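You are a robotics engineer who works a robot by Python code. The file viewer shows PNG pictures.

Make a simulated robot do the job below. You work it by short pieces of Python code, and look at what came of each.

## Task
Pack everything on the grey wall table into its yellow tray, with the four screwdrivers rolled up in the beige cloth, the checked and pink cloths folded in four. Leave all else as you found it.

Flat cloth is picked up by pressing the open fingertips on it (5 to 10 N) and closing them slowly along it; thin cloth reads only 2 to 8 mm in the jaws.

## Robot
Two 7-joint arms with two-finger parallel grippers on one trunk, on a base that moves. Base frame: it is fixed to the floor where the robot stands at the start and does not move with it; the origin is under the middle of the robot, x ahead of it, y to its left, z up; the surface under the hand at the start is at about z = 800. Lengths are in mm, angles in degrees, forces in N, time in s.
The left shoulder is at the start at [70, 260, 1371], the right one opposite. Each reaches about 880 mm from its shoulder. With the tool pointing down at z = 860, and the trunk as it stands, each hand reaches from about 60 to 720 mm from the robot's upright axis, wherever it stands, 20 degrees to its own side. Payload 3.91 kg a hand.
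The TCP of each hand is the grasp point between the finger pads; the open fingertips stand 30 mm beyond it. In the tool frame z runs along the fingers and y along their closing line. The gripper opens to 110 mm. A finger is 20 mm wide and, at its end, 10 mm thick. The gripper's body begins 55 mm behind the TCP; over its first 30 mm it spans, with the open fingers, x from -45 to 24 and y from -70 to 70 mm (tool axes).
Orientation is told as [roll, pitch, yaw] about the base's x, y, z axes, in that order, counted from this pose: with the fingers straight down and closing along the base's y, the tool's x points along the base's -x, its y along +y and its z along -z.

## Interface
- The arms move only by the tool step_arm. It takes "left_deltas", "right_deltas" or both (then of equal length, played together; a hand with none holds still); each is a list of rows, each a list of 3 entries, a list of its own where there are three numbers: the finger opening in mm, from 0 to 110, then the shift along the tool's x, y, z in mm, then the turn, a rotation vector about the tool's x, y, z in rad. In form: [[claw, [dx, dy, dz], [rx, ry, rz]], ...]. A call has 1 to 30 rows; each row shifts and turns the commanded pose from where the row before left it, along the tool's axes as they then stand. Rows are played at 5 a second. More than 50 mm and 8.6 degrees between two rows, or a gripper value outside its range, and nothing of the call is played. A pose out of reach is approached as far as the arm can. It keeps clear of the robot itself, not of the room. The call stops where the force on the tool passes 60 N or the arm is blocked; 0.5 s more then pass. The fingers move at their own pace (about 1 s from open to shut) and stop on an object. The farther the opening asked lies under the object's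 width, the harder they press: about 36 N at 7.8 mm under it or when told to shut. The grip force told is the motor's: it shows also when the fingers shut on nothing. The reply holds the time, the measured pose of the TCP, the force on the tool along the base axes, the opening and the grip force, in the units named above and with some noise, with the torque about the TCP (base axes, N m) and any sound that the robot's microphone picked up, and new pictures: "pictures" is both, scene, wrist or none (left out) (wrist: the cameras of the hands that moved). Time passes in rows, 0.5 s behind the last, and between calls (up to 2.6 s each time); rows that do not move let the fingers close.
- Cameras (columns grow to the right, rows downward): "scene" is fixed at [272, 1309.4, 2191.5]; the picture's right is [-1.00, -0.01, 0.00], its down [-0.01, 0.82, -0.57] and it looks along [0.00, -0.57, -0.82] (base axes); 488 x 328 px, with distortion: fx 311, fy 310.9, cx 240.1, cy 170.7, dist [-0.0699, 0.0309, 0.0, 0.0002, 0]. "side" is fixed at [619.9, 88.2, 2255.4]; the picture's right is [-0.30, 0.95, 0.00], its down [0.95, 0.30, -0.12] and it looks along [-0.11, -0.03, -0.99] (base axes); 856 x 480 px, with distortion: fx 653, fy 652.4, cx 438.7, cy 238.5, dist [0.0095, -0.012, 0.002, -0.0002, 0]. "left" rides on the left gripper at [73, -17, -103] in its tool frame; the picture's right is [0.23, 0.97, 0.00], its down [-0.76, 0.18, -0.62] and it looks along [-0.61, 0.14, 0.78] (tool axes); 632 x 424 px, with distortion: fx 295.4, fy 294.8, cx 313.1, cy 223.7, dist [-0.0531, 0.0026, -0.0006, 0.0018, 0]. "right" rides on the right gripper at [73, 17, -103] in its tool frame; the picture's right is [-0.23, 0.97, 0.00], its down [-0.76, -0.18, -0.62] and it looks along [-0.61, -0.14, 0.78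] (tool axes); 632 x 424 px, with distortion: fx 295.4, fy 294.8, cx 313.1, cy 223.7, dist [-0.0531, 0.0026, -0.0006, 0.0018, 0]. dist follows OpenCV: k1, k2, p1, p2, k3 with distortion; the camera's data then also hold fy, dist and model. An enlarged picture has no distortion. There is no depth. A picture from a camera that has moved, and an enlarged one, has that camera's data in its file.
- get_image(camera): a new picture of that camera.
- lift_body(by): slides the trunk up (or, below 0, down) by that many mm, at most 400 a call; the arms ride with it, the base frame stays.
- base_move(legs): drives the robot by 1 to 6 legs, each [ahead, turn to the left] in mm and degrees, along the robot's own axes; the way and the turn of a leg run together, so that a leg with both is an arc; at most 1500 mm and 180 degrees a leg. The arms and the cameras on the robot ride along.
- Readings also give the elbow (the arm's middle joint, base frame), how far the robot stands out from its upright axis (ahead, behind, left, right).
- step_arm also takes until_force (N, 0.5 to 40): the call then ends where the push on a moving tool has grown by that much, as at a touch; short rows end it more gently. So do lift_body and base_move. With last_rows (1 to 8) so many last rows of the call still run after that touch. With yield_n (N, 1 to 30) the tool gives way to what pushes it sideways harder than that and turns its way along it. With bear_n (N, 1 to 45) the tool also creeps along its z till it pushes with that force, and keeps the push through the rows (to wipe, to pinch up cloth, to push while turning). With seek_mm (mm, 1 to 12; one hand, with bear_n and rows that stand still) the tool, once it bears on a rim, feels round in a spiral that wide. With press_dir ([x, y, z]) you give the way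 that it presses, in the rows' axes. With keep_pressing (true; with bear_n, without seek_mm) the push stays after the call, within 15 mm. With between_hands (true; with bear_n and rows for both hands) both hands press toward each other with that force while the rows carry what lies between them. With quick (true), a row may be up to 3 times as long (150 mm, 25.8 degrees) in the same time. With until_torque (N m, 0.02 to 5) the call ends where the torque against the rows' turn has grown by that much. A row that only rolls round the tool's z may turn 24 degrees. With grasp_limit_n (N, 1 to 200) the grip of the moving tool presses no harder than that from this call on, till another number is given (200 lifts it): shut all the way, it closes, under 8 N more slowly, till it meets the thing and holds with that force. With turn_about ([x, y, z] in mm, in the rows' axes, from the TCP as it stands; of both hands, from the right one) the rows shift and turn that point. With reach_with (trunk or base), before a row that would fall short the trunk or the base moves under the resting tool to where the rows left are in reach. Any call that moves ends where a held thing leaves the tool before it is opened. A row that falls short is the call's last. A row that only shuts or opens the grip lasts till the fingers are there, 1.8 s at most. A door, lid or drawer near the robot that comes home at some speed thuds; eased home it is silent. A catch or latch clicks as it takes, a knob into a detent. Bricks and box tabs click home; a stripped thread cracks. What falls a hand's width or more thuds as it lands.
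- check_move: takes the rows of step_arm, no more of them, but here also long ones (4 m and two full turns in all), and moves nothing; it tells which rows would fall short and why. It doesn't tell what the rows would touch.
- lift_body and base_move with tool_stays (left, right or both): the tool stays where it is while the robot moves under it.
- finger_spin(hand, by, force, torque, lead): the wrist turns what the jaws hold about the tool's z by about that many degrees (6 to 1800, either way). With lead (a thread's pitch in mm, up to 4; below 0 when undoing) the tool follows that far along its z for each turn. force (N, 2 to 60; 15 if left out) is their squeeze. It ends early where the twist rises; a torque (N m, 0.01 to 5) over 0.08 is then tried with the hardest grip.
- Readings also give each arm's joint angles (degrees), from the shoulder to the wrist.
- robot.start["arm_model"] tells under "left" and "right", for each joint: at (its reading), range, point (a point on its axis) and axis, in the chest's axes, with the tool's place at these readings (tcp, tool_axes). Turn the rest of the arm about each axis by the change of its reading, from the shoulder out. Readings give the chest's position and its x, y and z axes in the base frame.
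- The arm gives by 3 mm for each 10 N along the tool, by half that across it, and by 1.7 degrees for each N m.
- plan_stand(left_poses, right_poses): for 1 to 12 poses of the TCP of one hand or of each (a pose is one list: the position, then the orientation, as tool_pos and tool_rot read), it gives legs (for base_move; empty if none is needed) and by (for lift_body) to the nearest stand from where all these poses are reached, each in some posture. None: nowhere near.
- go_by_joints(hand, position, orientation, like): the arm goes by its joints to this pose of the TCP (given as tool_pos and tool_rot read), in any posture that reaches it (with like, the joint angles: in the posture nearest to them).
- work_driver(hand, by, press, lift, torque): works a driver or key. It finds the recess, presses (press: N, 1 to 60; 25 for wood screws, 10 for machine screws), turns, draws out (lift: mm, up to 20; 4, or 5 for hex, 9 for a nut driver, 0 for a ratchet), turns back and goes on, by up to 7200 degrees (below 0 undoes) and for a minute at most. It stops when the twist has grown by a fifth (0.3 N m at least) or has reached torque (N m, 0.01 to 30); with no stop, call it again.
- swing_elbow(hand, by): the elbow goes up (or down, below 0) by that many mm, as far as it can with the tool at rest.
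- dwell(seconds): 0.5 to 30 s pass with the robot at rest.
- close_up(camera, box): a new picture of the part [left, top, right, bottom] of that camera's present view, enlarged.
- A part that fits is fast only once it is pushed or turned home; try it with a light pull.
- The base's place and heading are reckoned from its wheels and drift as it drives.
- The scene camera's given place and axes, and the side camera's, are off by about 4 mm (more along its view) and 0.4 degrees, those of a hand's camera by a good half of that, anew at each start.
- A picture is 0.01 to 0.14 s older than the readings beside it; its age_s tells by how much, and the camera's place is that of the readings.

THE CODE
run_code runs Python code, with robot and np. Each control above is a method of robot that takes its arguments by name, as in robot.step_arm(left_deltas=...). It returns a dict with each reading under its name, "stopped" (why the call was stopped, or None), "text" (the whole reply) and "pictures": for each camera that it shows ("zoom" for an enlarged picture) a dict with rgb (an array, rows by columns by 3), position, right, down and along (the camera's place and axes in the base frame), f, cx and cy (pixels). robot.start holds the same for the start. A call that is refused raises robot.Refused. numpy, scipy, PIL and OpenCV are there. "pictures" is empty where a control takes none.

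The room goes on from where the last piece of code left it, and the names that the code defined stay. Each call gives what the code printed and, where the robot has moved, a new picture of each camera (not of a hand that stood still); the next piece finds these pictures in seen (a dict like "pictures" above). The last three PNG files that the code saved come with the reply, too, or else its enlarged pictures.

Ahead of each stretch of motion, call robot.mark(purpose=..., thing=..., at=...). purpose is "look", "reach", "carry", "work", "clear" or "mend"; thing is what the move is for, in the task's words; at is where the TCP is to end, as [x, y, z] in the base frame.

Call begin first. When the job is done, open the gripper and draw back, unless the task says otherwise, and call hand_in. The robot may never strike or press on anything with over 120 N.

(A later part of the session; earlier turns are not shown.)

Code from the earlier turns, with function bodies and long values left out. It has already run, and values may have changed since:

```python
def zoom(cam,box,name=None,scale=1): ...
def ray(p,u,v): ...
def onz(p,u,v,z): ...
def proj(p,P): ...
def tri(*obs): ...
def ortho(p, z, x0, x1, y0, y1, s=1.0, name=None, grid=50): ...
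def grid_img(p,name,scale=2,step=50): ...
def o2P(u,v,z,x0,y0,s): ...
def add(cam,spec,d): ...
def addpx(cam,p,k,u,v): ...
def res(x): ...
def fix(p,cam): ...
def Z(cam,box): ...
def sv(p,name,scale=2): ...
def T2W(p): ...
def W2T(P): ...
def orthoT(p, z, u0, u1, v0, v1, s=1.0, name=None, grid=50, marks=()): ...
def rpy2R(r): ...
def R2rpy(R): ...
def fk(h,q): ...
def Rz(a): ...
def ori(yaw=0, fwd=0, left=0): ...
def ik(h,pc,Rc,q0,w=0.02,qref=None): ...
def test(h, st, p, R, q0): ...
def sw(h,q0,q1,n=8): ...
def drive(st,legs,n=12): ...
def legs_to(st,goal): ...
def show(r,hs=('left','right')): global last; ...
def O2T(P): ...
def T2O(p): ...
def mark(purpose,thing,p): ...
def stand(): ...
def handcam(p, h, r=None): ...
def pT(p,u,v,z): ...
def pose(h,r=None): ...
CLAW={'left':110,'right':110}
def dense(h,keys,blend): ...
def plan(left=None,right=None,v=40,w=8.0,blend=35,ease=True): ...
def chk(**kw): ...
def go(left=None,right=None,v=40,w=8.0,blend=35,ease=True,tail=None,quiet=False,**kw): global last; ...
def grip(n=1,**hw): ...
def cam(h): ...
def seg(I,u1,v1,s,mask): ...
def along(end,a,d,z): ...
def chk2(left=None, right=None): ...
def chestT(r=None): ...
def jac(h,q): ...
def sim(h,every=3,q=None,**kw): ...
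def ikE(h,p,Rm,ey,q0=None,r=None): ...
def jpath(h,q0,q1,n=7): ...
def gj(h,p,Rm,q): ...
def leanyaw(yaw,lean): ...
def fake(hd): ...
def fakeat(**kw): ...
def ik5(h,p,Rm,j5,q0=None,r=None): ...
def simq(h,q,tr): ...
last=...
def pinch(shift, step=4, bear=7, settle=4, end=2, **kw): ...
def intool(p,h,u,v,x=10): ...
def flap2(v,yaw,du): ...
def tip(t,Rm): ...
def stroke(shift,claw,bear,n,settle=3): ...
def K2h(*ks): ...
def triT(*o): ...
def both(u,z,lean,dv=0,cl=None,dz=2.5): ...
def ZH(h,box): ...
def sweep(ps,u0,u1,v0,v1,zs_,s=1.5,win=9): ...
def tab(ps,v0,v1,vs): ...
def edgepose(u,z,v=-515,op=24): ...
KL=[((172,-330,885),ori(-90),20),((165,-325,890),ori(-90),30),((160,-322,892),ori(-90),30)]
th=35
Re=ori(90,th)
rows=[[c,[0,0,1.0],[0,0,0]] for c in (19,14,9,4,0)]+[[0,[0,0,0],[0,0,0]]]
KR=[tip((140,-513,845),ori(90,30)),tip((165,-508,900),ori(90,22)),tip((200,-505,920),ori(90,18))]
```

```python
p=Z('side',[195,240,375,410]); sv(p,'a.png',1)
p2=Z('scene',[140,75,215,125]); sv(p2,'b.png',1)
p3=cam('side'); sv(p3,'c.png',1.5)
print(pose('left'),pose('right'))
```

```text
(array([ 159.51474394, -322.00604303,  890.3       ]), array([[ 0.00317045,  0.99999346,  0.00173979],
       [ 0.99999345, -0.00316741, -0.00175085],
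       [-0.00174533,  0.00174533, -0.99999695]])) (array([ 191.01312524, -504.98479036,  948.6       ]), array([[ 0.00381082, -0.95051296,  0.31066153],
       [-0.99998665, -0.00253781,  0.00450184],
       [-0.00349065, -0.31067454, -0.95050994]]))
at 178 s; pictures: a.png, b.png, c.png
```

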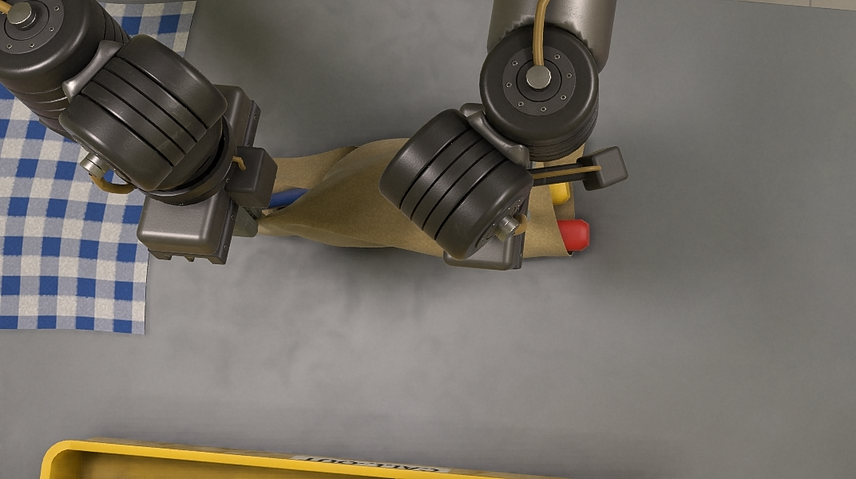

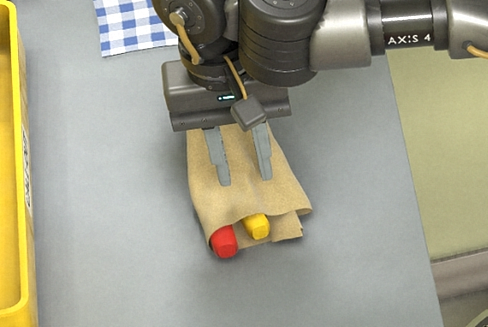

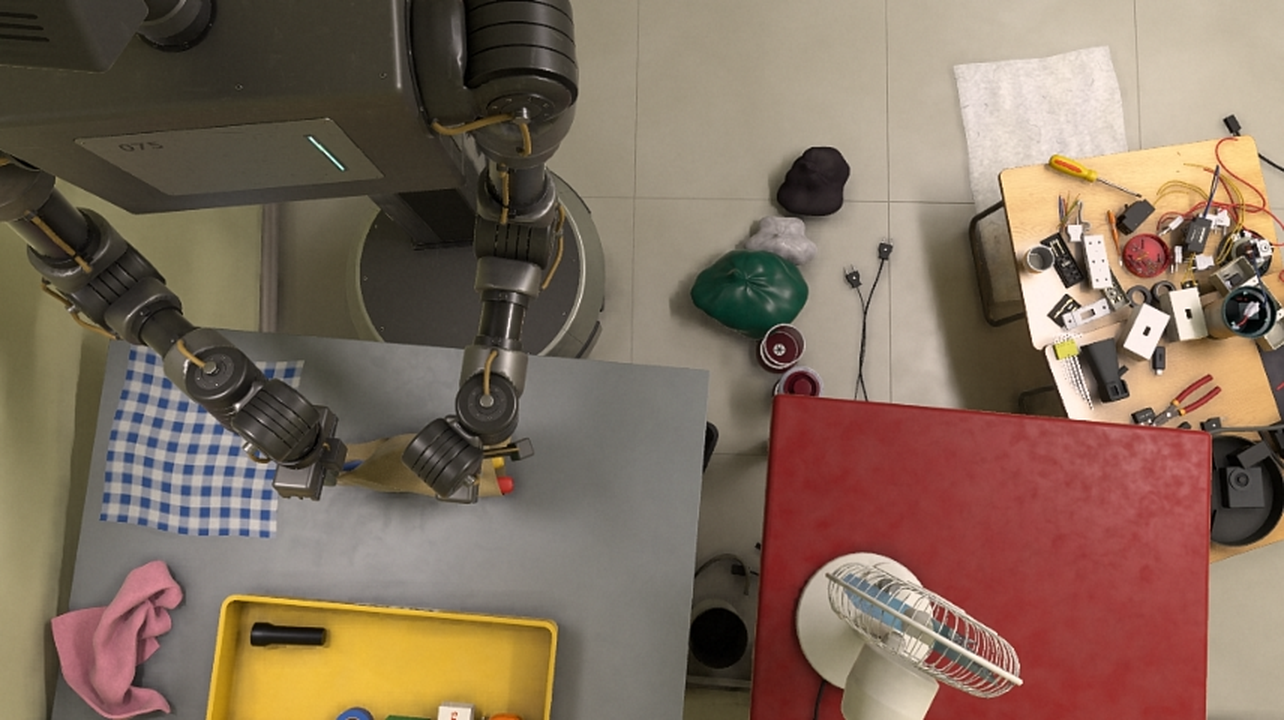

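```python
pl=cam('left'); sv(pl,'a.png',2)
pr=cam('right'); sv(pr,'b.png',2)
p2=Z('scene',[160,95,205,125]); sv(p2,'c.png',2)
print(last['text'])
```

```text
t: 178.2
left_tool_pos: [685.5, -166.1, 890.3]
left_tool_rot: [0.1, -0.1, -77.5]
left_force: [0.4, 0.2, 0.0]
left_wrist_torque: [0.0, 0.04, 0.0]
left_gripper_width: 28.9
left_grasp_force: 0.1
left_joint angles: [4.3, -7.8, -11.8, 94.4, -33.8, -102.1, -54.3]
left_elbow: [385.0, -178.0, 1054.0]
right_tool_pos: [756.4, -337.7, 948.6]
right_tool_rot: [-18.1, -0.2, 102.9]
right_force: [-0.3, -0.1, -0.9]
right_wrist_torque: [0.0, -0.09, 0.0]
right_gripper_width: 1.7
right_grasp_force: 36.3
right_joint angles: [9.4, 10.4, -45.3, 110.5, -4.5, -99.2, -30.1]
right_elbow: [603.9, -639.0, 1057.1]
right joints allow a turn about the tool's z of: [240.0, -170.0]
trunk travel left (down, up): [-935.0, 5.0]
robot x, y, heading: [344.2, -415.8, 22.2]
stands out: [470.0, 280.0, 320.0, 380.0]
chest position: [344.6, -414.0, 1424.3]
chest axes: [[0.9237, 0.383, -0.0001], [-0.383, 0.9237, -0.0001], [0.0, 0.0001, 1.0]]
at 178 s; pictures: a.png, b.png, c.png
```

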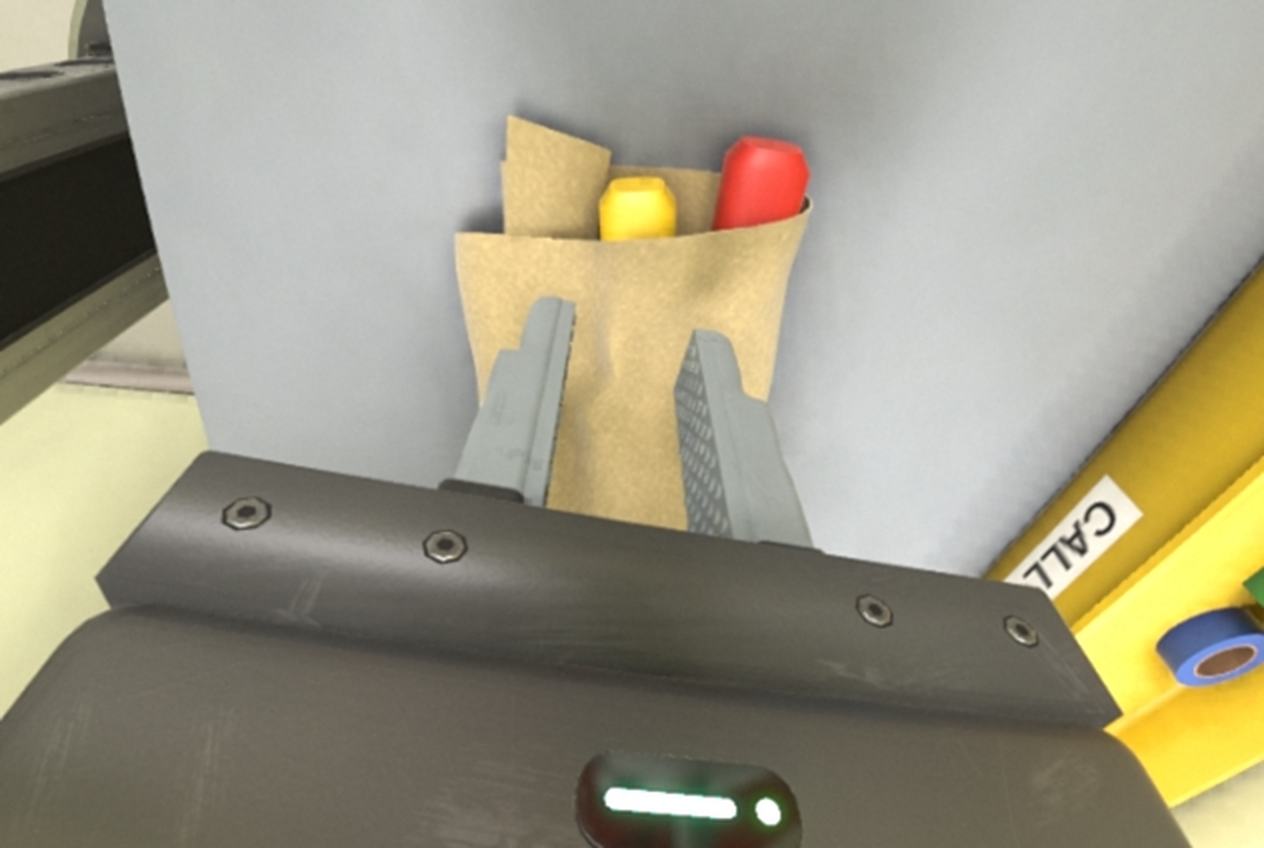

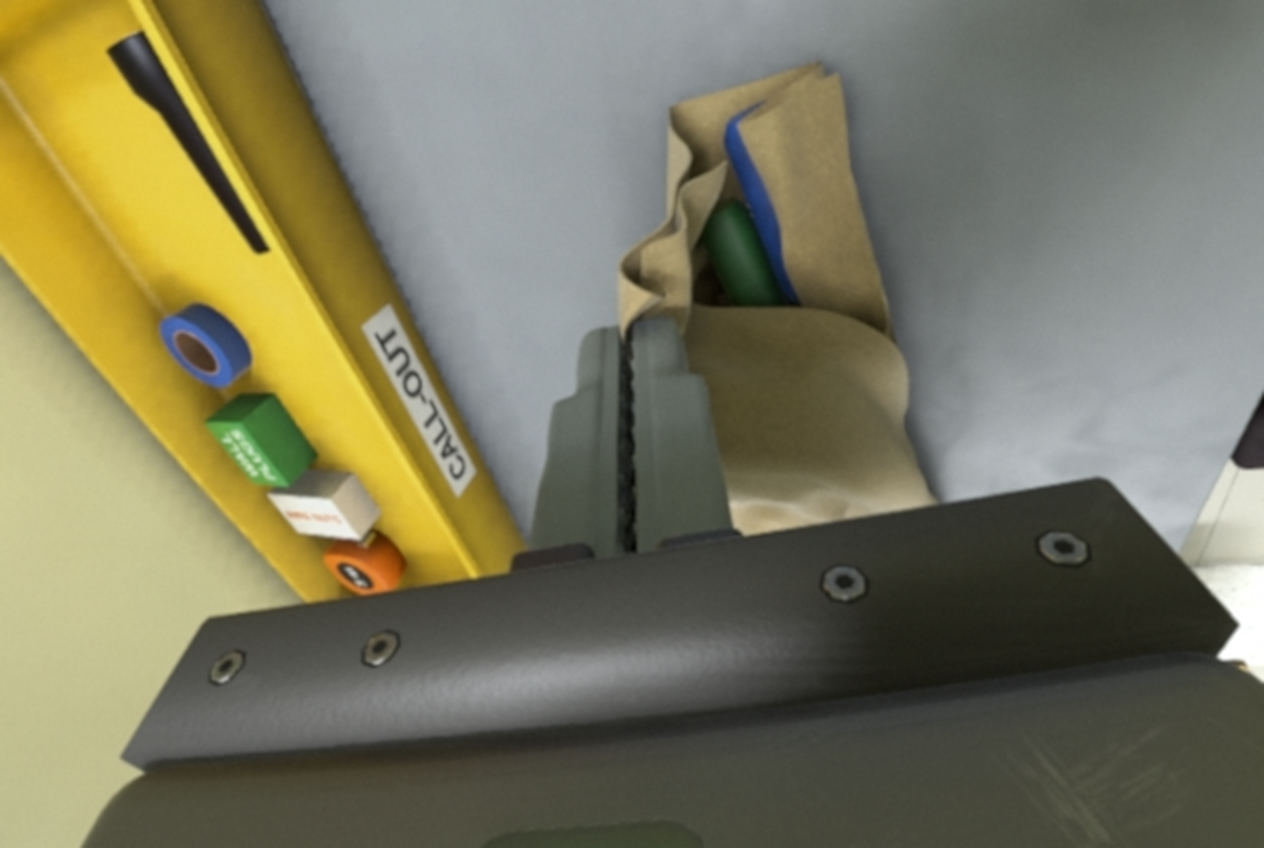

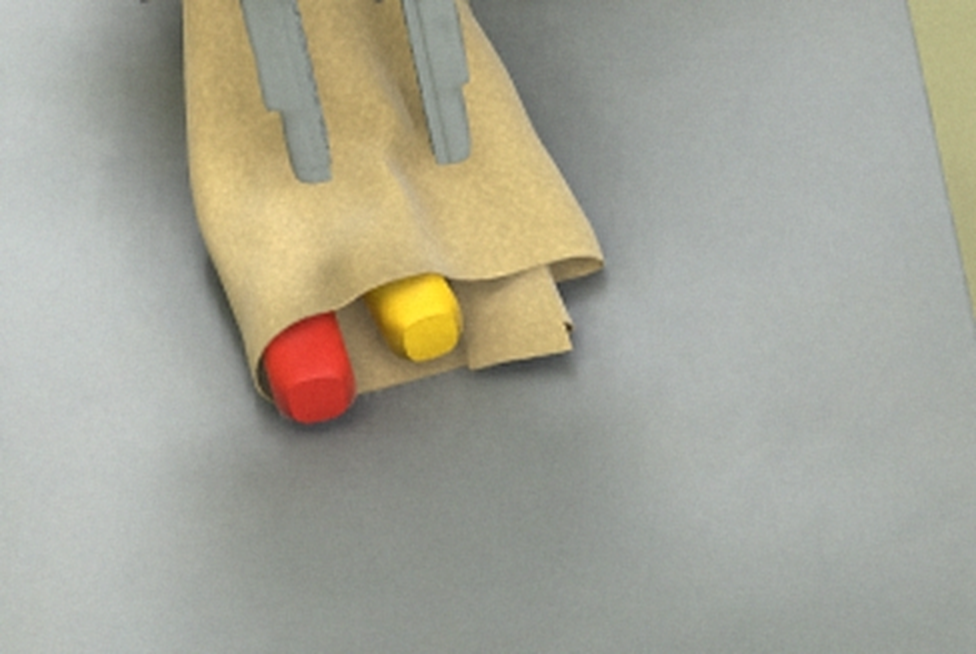

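```python
p2=Z('scene',[178,100,194,112]); sv(p2,'a.png',2.5)
p3=ZH('left',[215,45,345,135]); sv(p3,'b.png',1.6)
orthoT(Z('side',[195,240,375,410]),812,60,300,-580,-230,3,'c.png',grid=25)
```

```text
at 178 s; pictures: a.png, b.png, c.png
```

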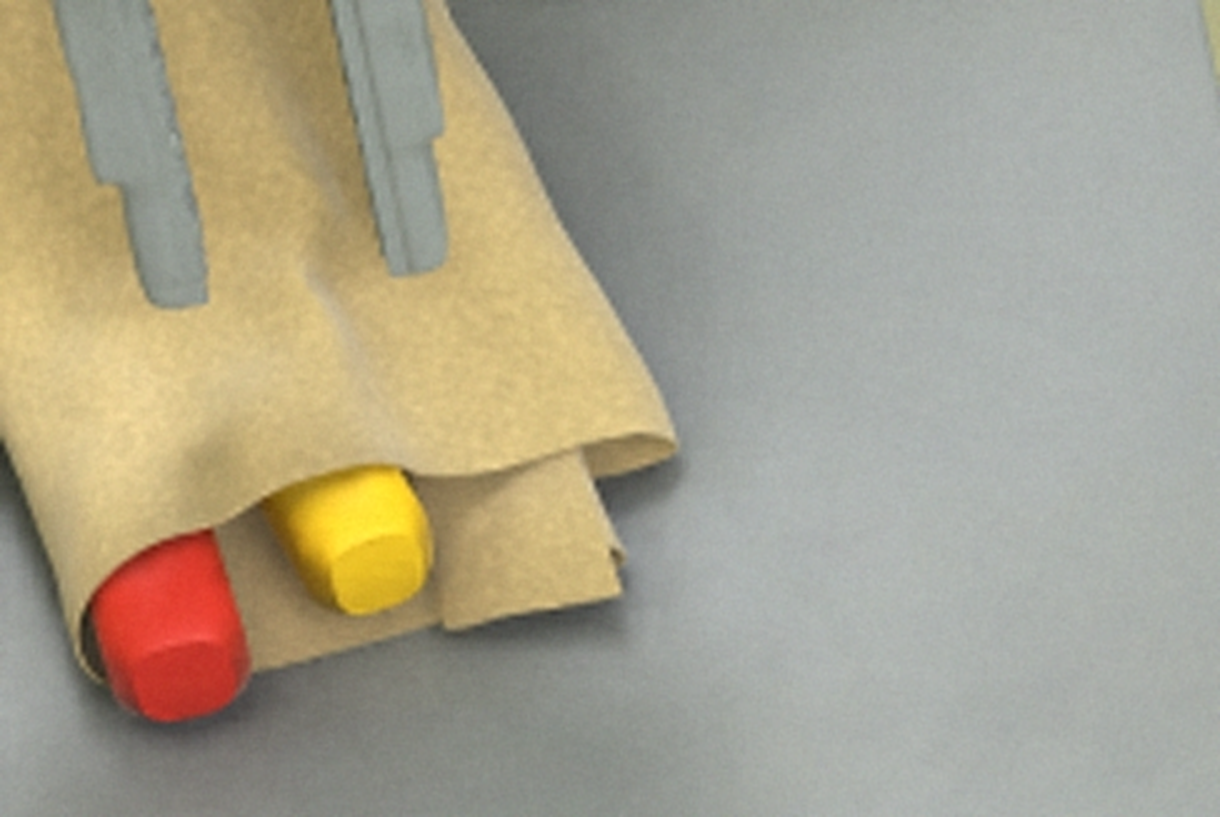

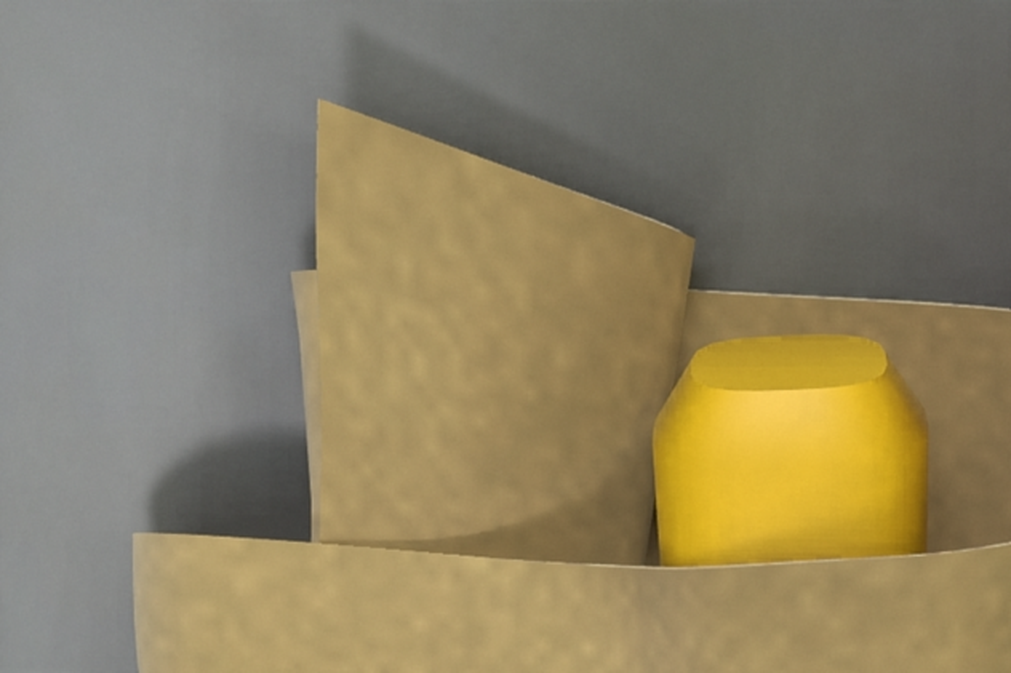

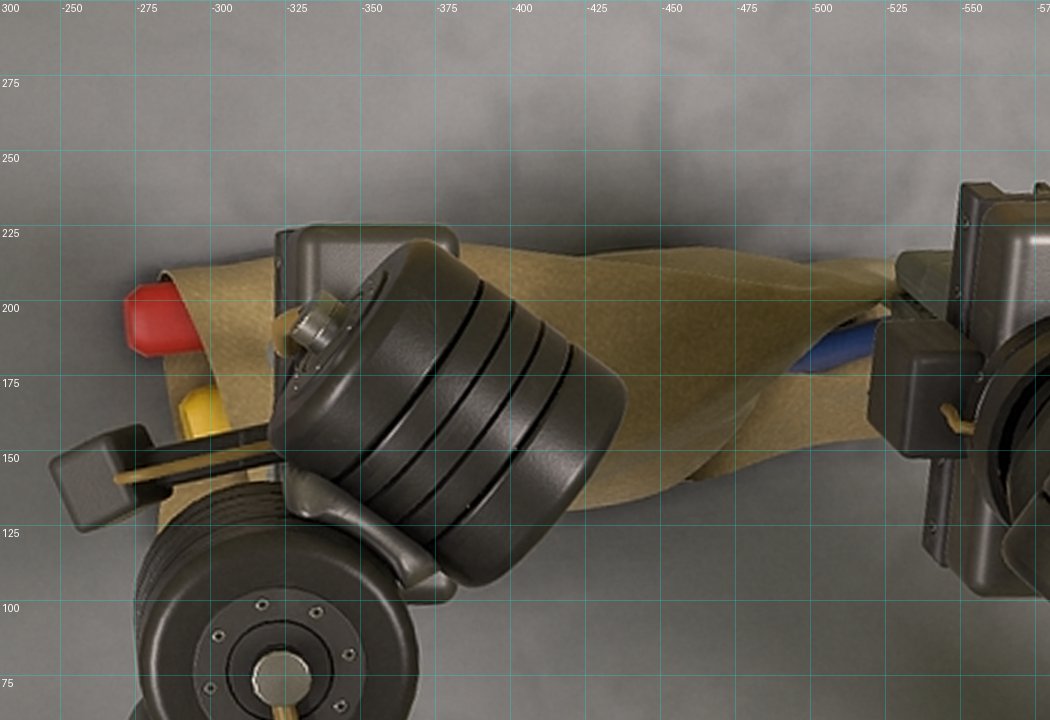

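```python
def T(a,b): return triT((p2,a[0]/2.5,a[1]/2.5),(p3,b[0]/1.6,b[1]/1.6))
print('fold',T((678,447),(134,535)))
print('band corner',T((620,596),(318,100)))
print('band far fold',T((443,631),(694,238)))
print('band near fold',T((628,557),(291,271)))
print('yellow butt',T((378,573),(789,363)))
pl=cam('left')
orthoT(pl,810,60,260,-420,-230,4,'a.png',grid=25)
ps=Z('scene',[150,85,205,122]); orthoT(ps,810,60,260,-480,-230,4,'b.png',grid=25)
pr=ZH('right',[280,20,480,270]); sv(pr,'c.png',2)
```

```text
fold (array([ 103.4, -325.7,  798. ]), [0.1, 0.1])
band corner (array([ 117.1, -285.7,  802.9]), [0.3, 0.3])
band far fold (array([ 148.3, -290. ,  796.9]), [0.0, 0.0])
band near fold (array([ 115.2, -300.1,  798.1]), [0.1, 0.1])
yellow butt (array([ 157.6, -295.3,  807.3]), [0.2, 0.2])
at 178 s; pictures: a.png, b.png, c.png
```

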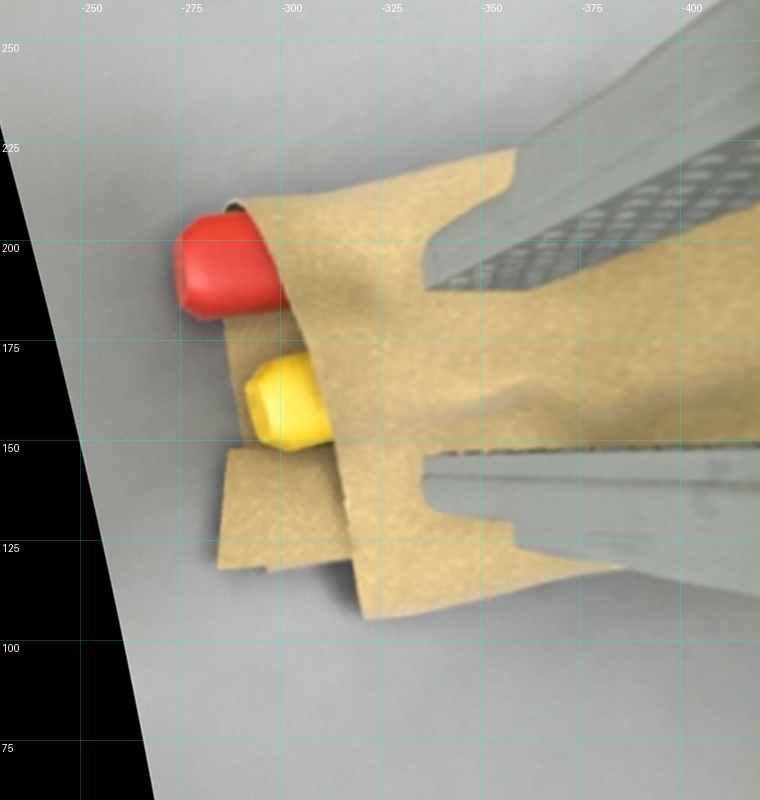

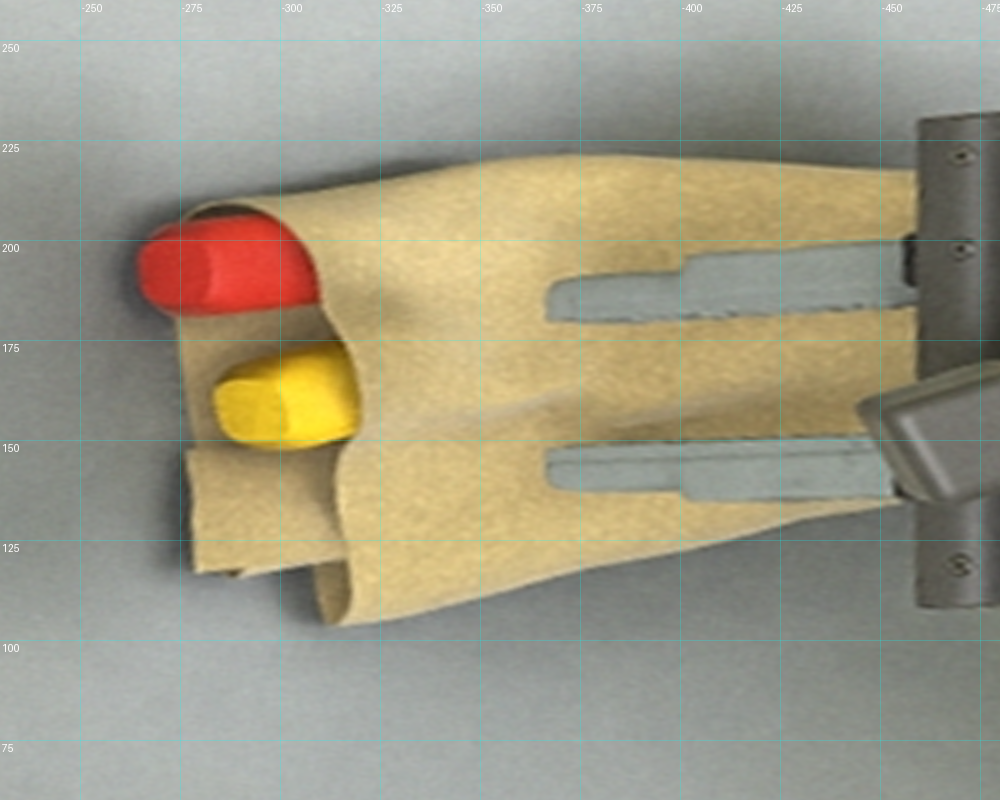

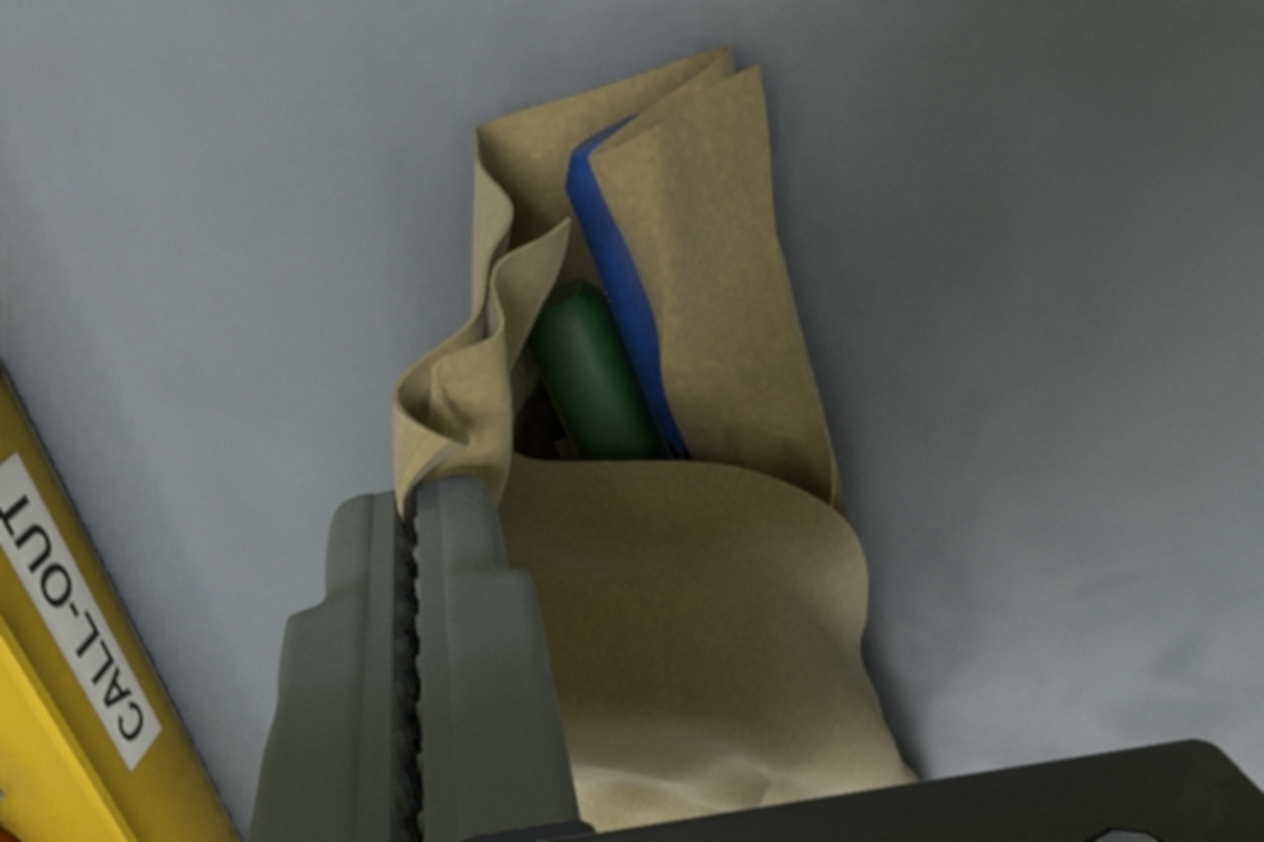

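```python
K=[(np.array([120,-338,872.]),ori(0),26),(np.array([113,-341,848.]),ori(10),26)]
sim('left',left=K); chk(left=K)
```

```text
0 [ 160. -322.  890.] [   4.   -8.  -12.   94.  -34. -102.  -54.] elb chest [ 128.  203. -371.] T [-136. -268. 1054.]
3 [ 151. -325.  886.] [   3.   -6.  -16.   96.  -26. -101.  -38.] elb chest [ 119.  212. -373.] T [-146. -260. 1051.]
6 [ 141. -330.  882.] [   2.   -4.  -21.   97.  -17. -100.  -20.] elb chest [ 111.  224. -376.] T [-157. -250. 1049.]
9 [ 132. -333.  877.] [  1.  -2. -25.  98.  -8. -99.  -1.] elb chest [ 105.  234. -377.] T [-164. -240. 1047.]
12 [ 124. -336.  872.] [  1.  -0. -30.  98.   1. -99.  18.] elb chest [ 102.  243. -378.] T [-168. -232. 1046.]
14 [ 113. -341.  848.] [ -0.   1. -33.  95.   6. -94.  27.] elb chest [  95.  248. -379.] T [-177. -229. 1046.]
rows 14
every row is in reach
at 178 s; pictures: scene, side
```

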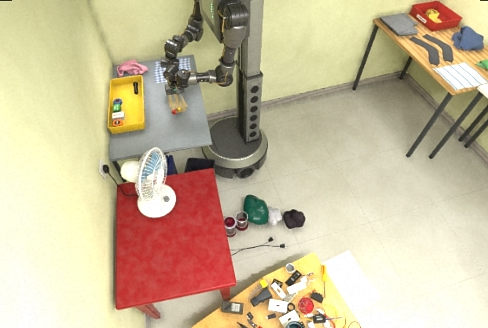

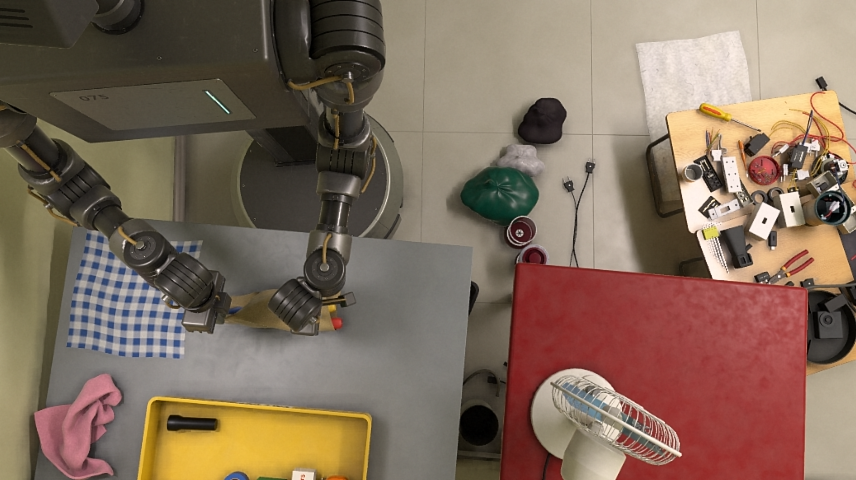

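```python
print(pose('left')[0],pose('right')[0])
mark('mend','beige cloth',[113,-341,834])
K=[(np.array([120,-338,872.]),ori(0),26),(np.array([113,-341,848.]),ori(10),26)]
go(left=K,v=30,w=8.4)
pl=ZH('left',[200,80,440,260]); sv(pl,'a.png',1.6)
p2=Z('scene',[172,96,198,114]); sv(p2,'b.png',2)
```

```text
[ 159.51474394 -322.00604303  890.3       ] [ 191.01312524 -504.98479036  948.6       ]
t 181.3 stopped None base [344.2, -415.8, 22.2] chestz 1424.3
  left T [ 112.7 -340.3  848.2] rot [0.0, -0.4, 22.6] F [0.3, 0.1, 0.0] w 25.8 g 0.0 elb [-178. -227. 1046.] q [ -0.   1. -33.  95.   6. -94.  27.]
  > left joints allow a turn about the tool's z of: [260.0, -200.0]
  rows 13 err {'left': array([-0.3,  0.7,  0.2])}
at 181 s; pictures: scene, left, side, a.png, b.png
```

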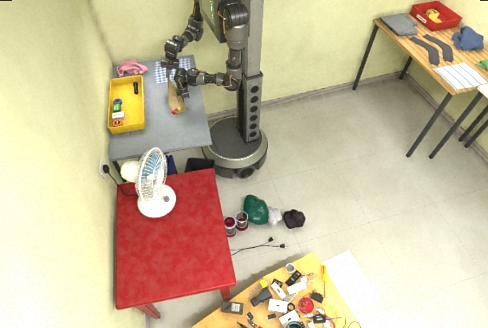

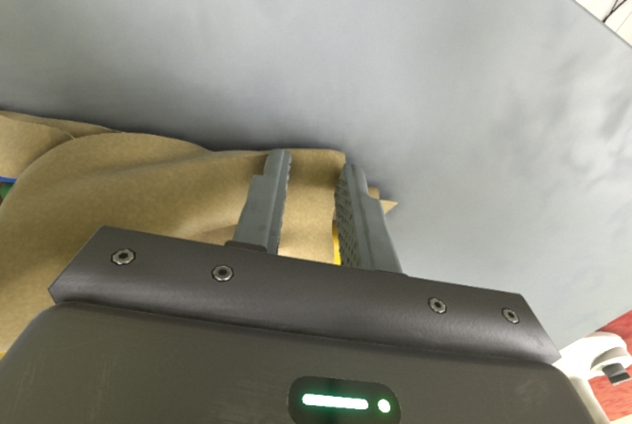

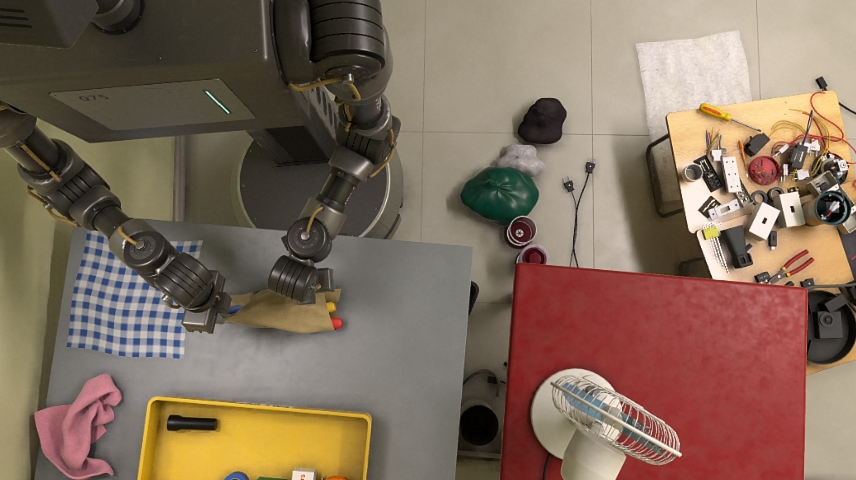

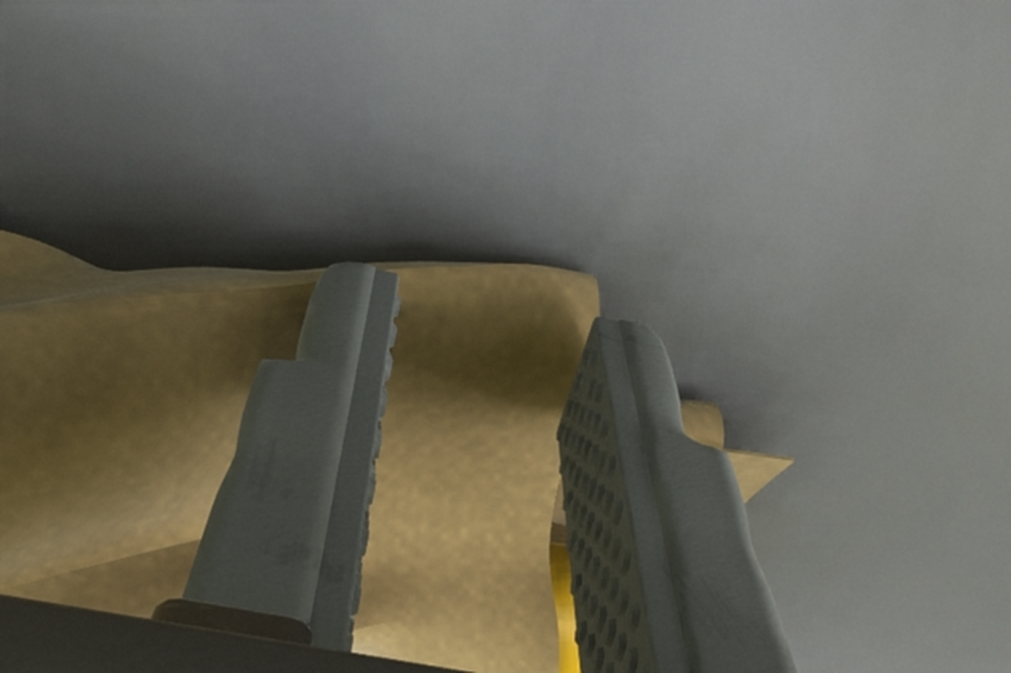

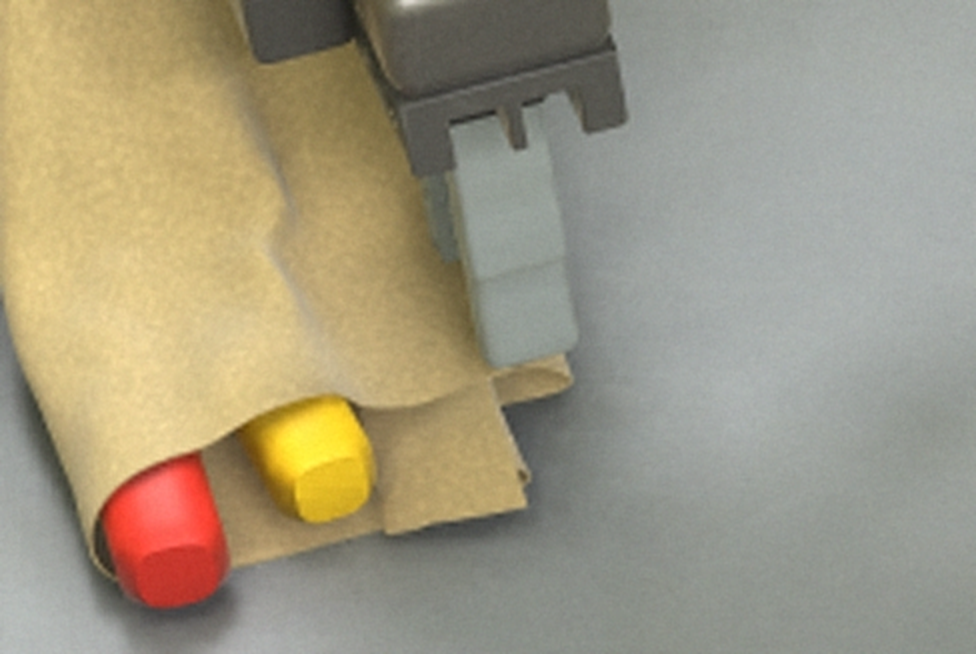

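```python
def T(a,b): return triT((pl,a[0]/1.6,a[1]/1.6),(p3,b[0]/1.6,b[1]/1.6))
print('fold',T((597,276),(134,535)))
print('band corner',T((794,460),(318,100)))
print('band near fold',T((718,404),(291,271)))
for px in (597,500,400,300,200,110): print(px,pT(pl,px/1.6,266/1.6,806))
```

```text
fold (array([ 103.5, -325.8,  798.5]), [0.2, 0.2])
band corner (array([ 117.1, -284.6,  806.6]), [0.6, 0.6])
band near fold (array([ 115.3, -298.9,  801.1]), [0.6, 0.6])
597 [  99.4 -328.7  806. ]
500 [ 104.9 -341.5  806. ]
400 [ 110.5 -354.7  806. ]
300 [ 116.2 -367.8  806. ]
200 [ 121.8 -381.   806. ]
110 [ 126.9 -392.9  806. ]
at 181 s; pictures: none, as the robot has not moved
```

```python
go(left=[(np.array([110.5,-342.5,836.]),ori(10),21)],v=10,quiet=True)
pinch({'left':(0,0,0)},step=4,bear=6,grasp_limit_n=200)
pl=ZH('left',[200,80,440,260]); sv(pl,'a.png',1.6)
p2=Z('scene',[172,96,198,114]); sv(p2,'b.png',2)
```

```text
rows 3 err {'left': array([ 0.2, -0.3, -0.1])}
t 186.7 stopped None base [344.2, -415.8, 22.2] chestz 1424.3
  left T [ 111.3 -343.6  832.2] rot [-0.3, 0.2, 22.6] F [-0.4, 0.3, 7.8] w 0.0 g 28.5 elb [-178. -233. 1046.] q [ -0.   0. -32.  92.   6. -91.  26.]
  > left joints allow a turn about the tool's z of: [270.0, -160.0]
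at 187 s; pictures: scene, left, side, a.png, b.png
```

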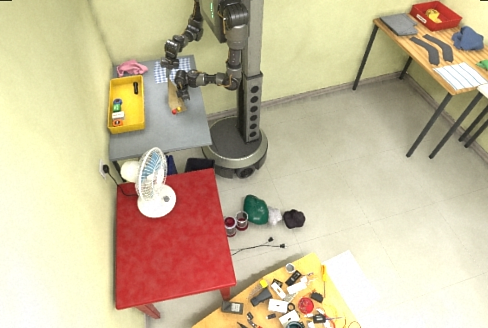

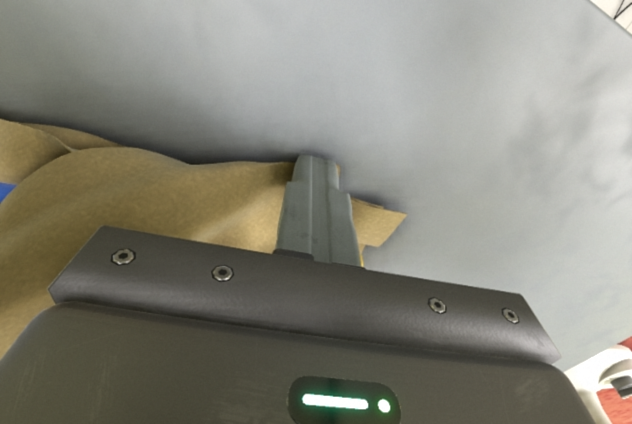

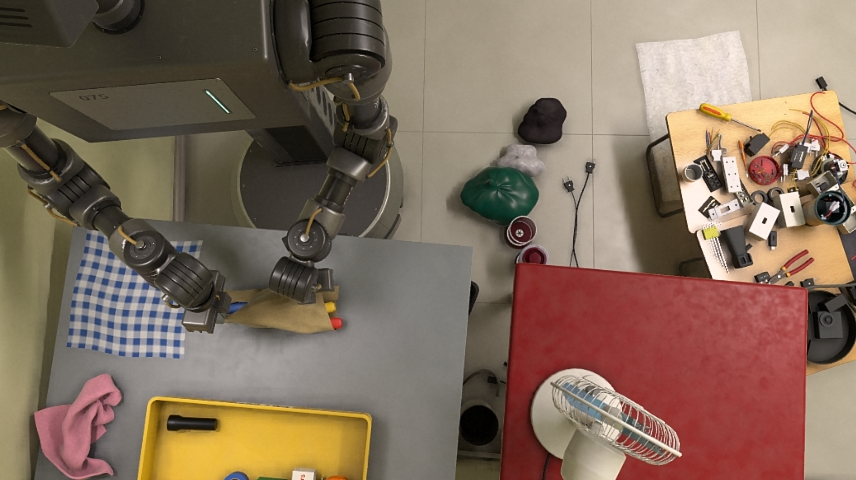

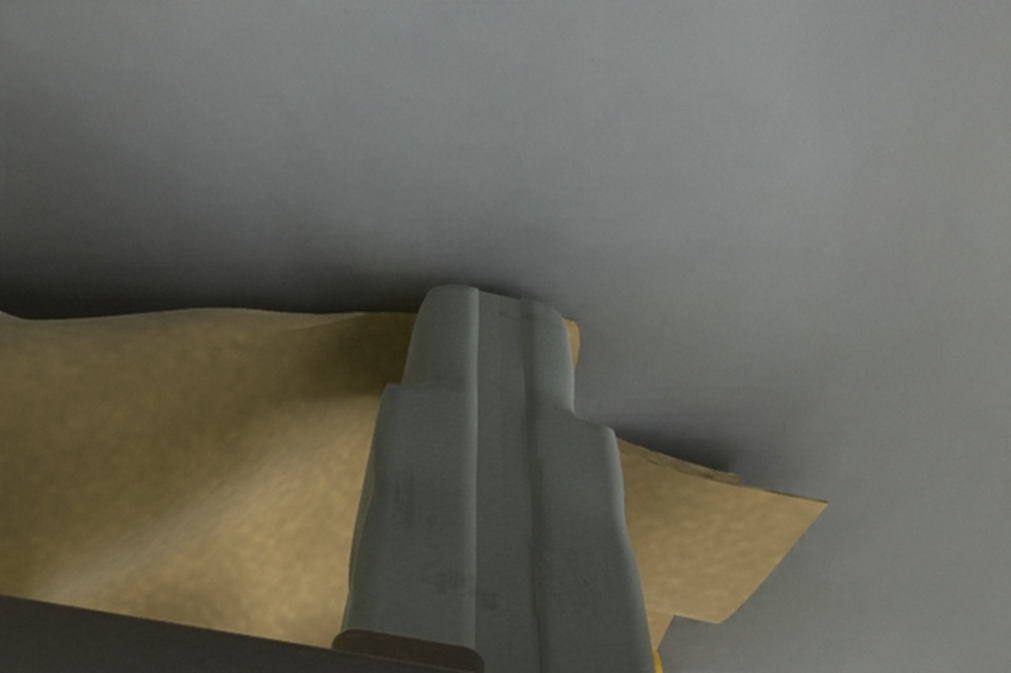

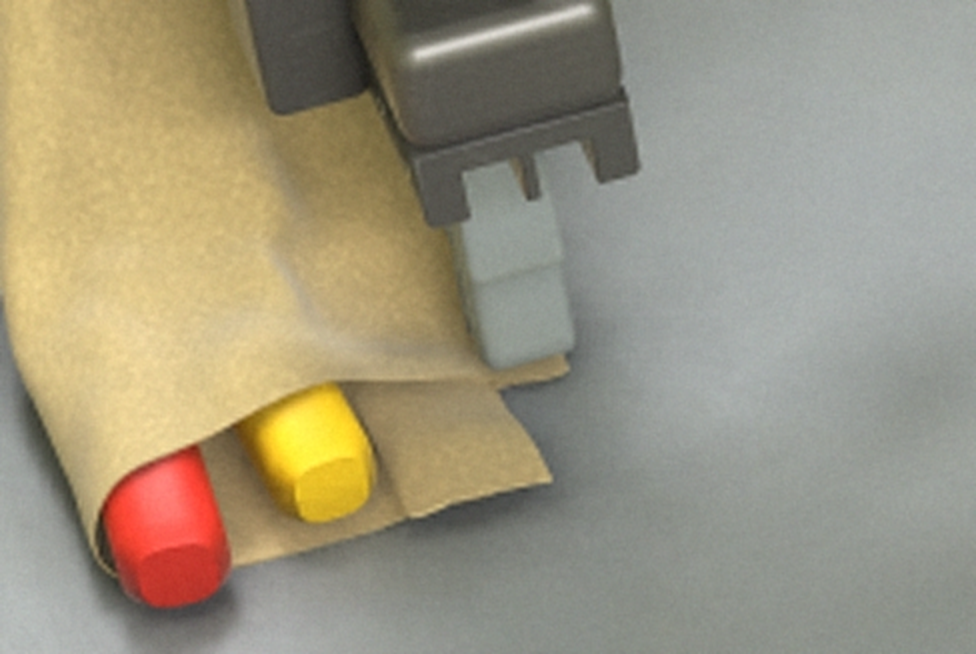

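```python
mark('mend','beige cloth',[262,-530,920])
L=[(np.array([111,-343,856.]),ori(10),10),(np.array([105,-335,880.]),ori(-40,12),30),(np.array([100,-330,890.]),ori(-90,25),40)]
Rr=[(np.array([191,-505,949.]),ori(90,18),0),(np.array([225,-515,942.]),ori(90,18),0),(np.array([262,-530,920.]),ori(90,18),0)]
sim('left',left=L,right=Rr); sim('right',left=L,right=Rr)
chk(left=L,right=Rr)
```

```text
0 [ 111. -344.  832.] [ -0.   0. -32.  92.   6. -91.  26.] elb chest [  93.  244. -379.] T [-178. -233. 1046.]
3 [ 109. -341.  863.] [ -1.   4. -35. 100.   1. -94.  20.] elb chest [  91.  266. -379.] T [-184. -212. 1045.]
6 [ 107. -337.  873.] [ -2.   7. -36. 104.  -8. -91.   8.] elb chest [  84.  289. -378.] T [-194. -190. 1046.]
9 [ 104. -334.  881.] [ -0.  12. -40. 108. -16. -87.  -1.] elb chest [  90.  321. -374.] T [-194. -157. 1050.]
12 [ 102. -332.  886.] [  7.  21. -54. 110. -21. -83.  -3.] elb chest [ 133.  372. -357.] T [-160. -100. 1067.]
15 [ 100. -330.  890.] [ 19.  28. -73. 112. -21. -79.  -3.] elb chest [ 194.  410. -326.] T [-107.  -52. 1098.]
0 [ 191. -505.  949.] [  9.  10. -45. 111.  -4. -99. -30.] elb chest [ 153. -307. -367.] T [ -25. -765. 1057.]
3 [ 201. -508.  947.] [ 10.  10. -44. 109.  -4. -99. -32.] elb chest [ 155. -304. -367.] T [ -23. -762. 1057.]
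6 [ 216. -513.  943.] [ 10.   9. -41. 107.  -4. -97. -35.] elb chest [ 157. -300. -367.] T [ -21. -758. 1057.]
9 [ 232. -518.  937.] [ 10.   9. -38. 105.  -5. -95. -37.] elb chest [ 160. -297. -367.] T [ -19. -755. 1058.]
12 [ 248. -525.  928.] [ 11.   8. -36. 102.  -5. -93. -39.] elb chest [ 163. -294. -366.] T [ -17. -751. 1058.]
15 [ 262. -530.  920.] [ 11.   7. -34.  99.  -5. -91. -41.] elb chest [ 167. -292. -366.] T [ -14. -749. 1059.]
rows 15
every row is in reach
at 187 s; pictures: scene, side
```

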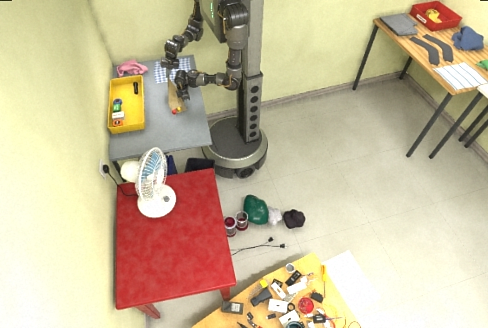

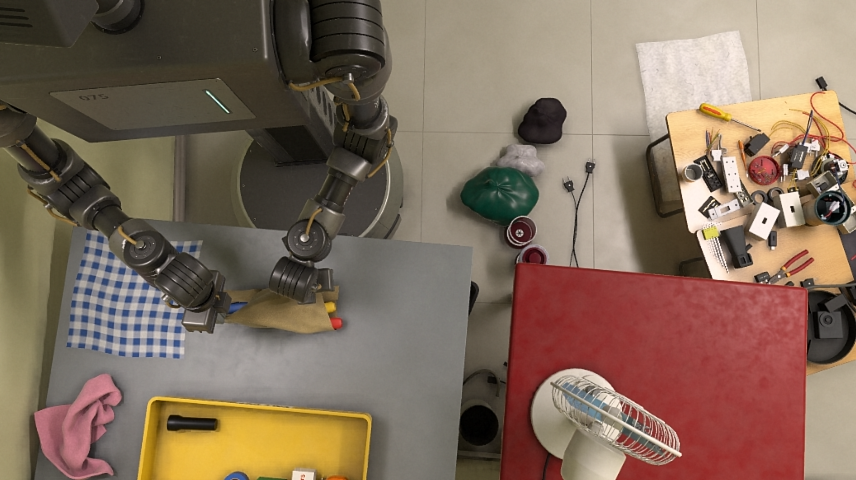

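```python
L=[(np.array([111,-343,856.]),ori(10),10),(np.array([111,-340,875.]),ori(-5),25),(np.array([111,-336,885.]),ori(-20),36)]
go(left=L,right=Rr,v=16)
pl=ZH('left',[60,20,480,300]); sv(pl,'a.png',1.6)
p2=Z('scene',[155,85,205,122]); sv(p2,'b.png',2)
p=Z('side',[195,240,375,410]); sv(p,'c.png',1)
```

```text
t 188.7 stopped None base [344.2, -415.8, 22.2] chestz 1424.3
  left T [ 110.8 -335.4  882.2] rot [0.0, 0.1, -7.2] F [0.2, 0.1, 0.1] w 34.3 g 0.0 elb [-182. -235. 1046.] q [  -1.   -0.  -28.  102.   -5. -101.    3.]
  right T [ 262.  -529.7  919.6] rot [-18.1, 0.2, 102.9] F [-0.5, 0.1, -0.5] w 1.7 g 36.2 elb [ -12. -750. 1059.] q [ 11.   8. -34.  99.  -6. -91. -40.]
  > left joints allow a turn about the tool's z of: [20.0, -210.0]
  > right joints allow a turn about the tool's z of: [280.0, -190.0]
  rows 8 err {'left': array([-0.2,  0.6, -2.8]), 'right': array([ 0. ,  0.3, -0.4])}
at 189 s; pictures: scene, right, left, side, a.png, b.png, c.png
```

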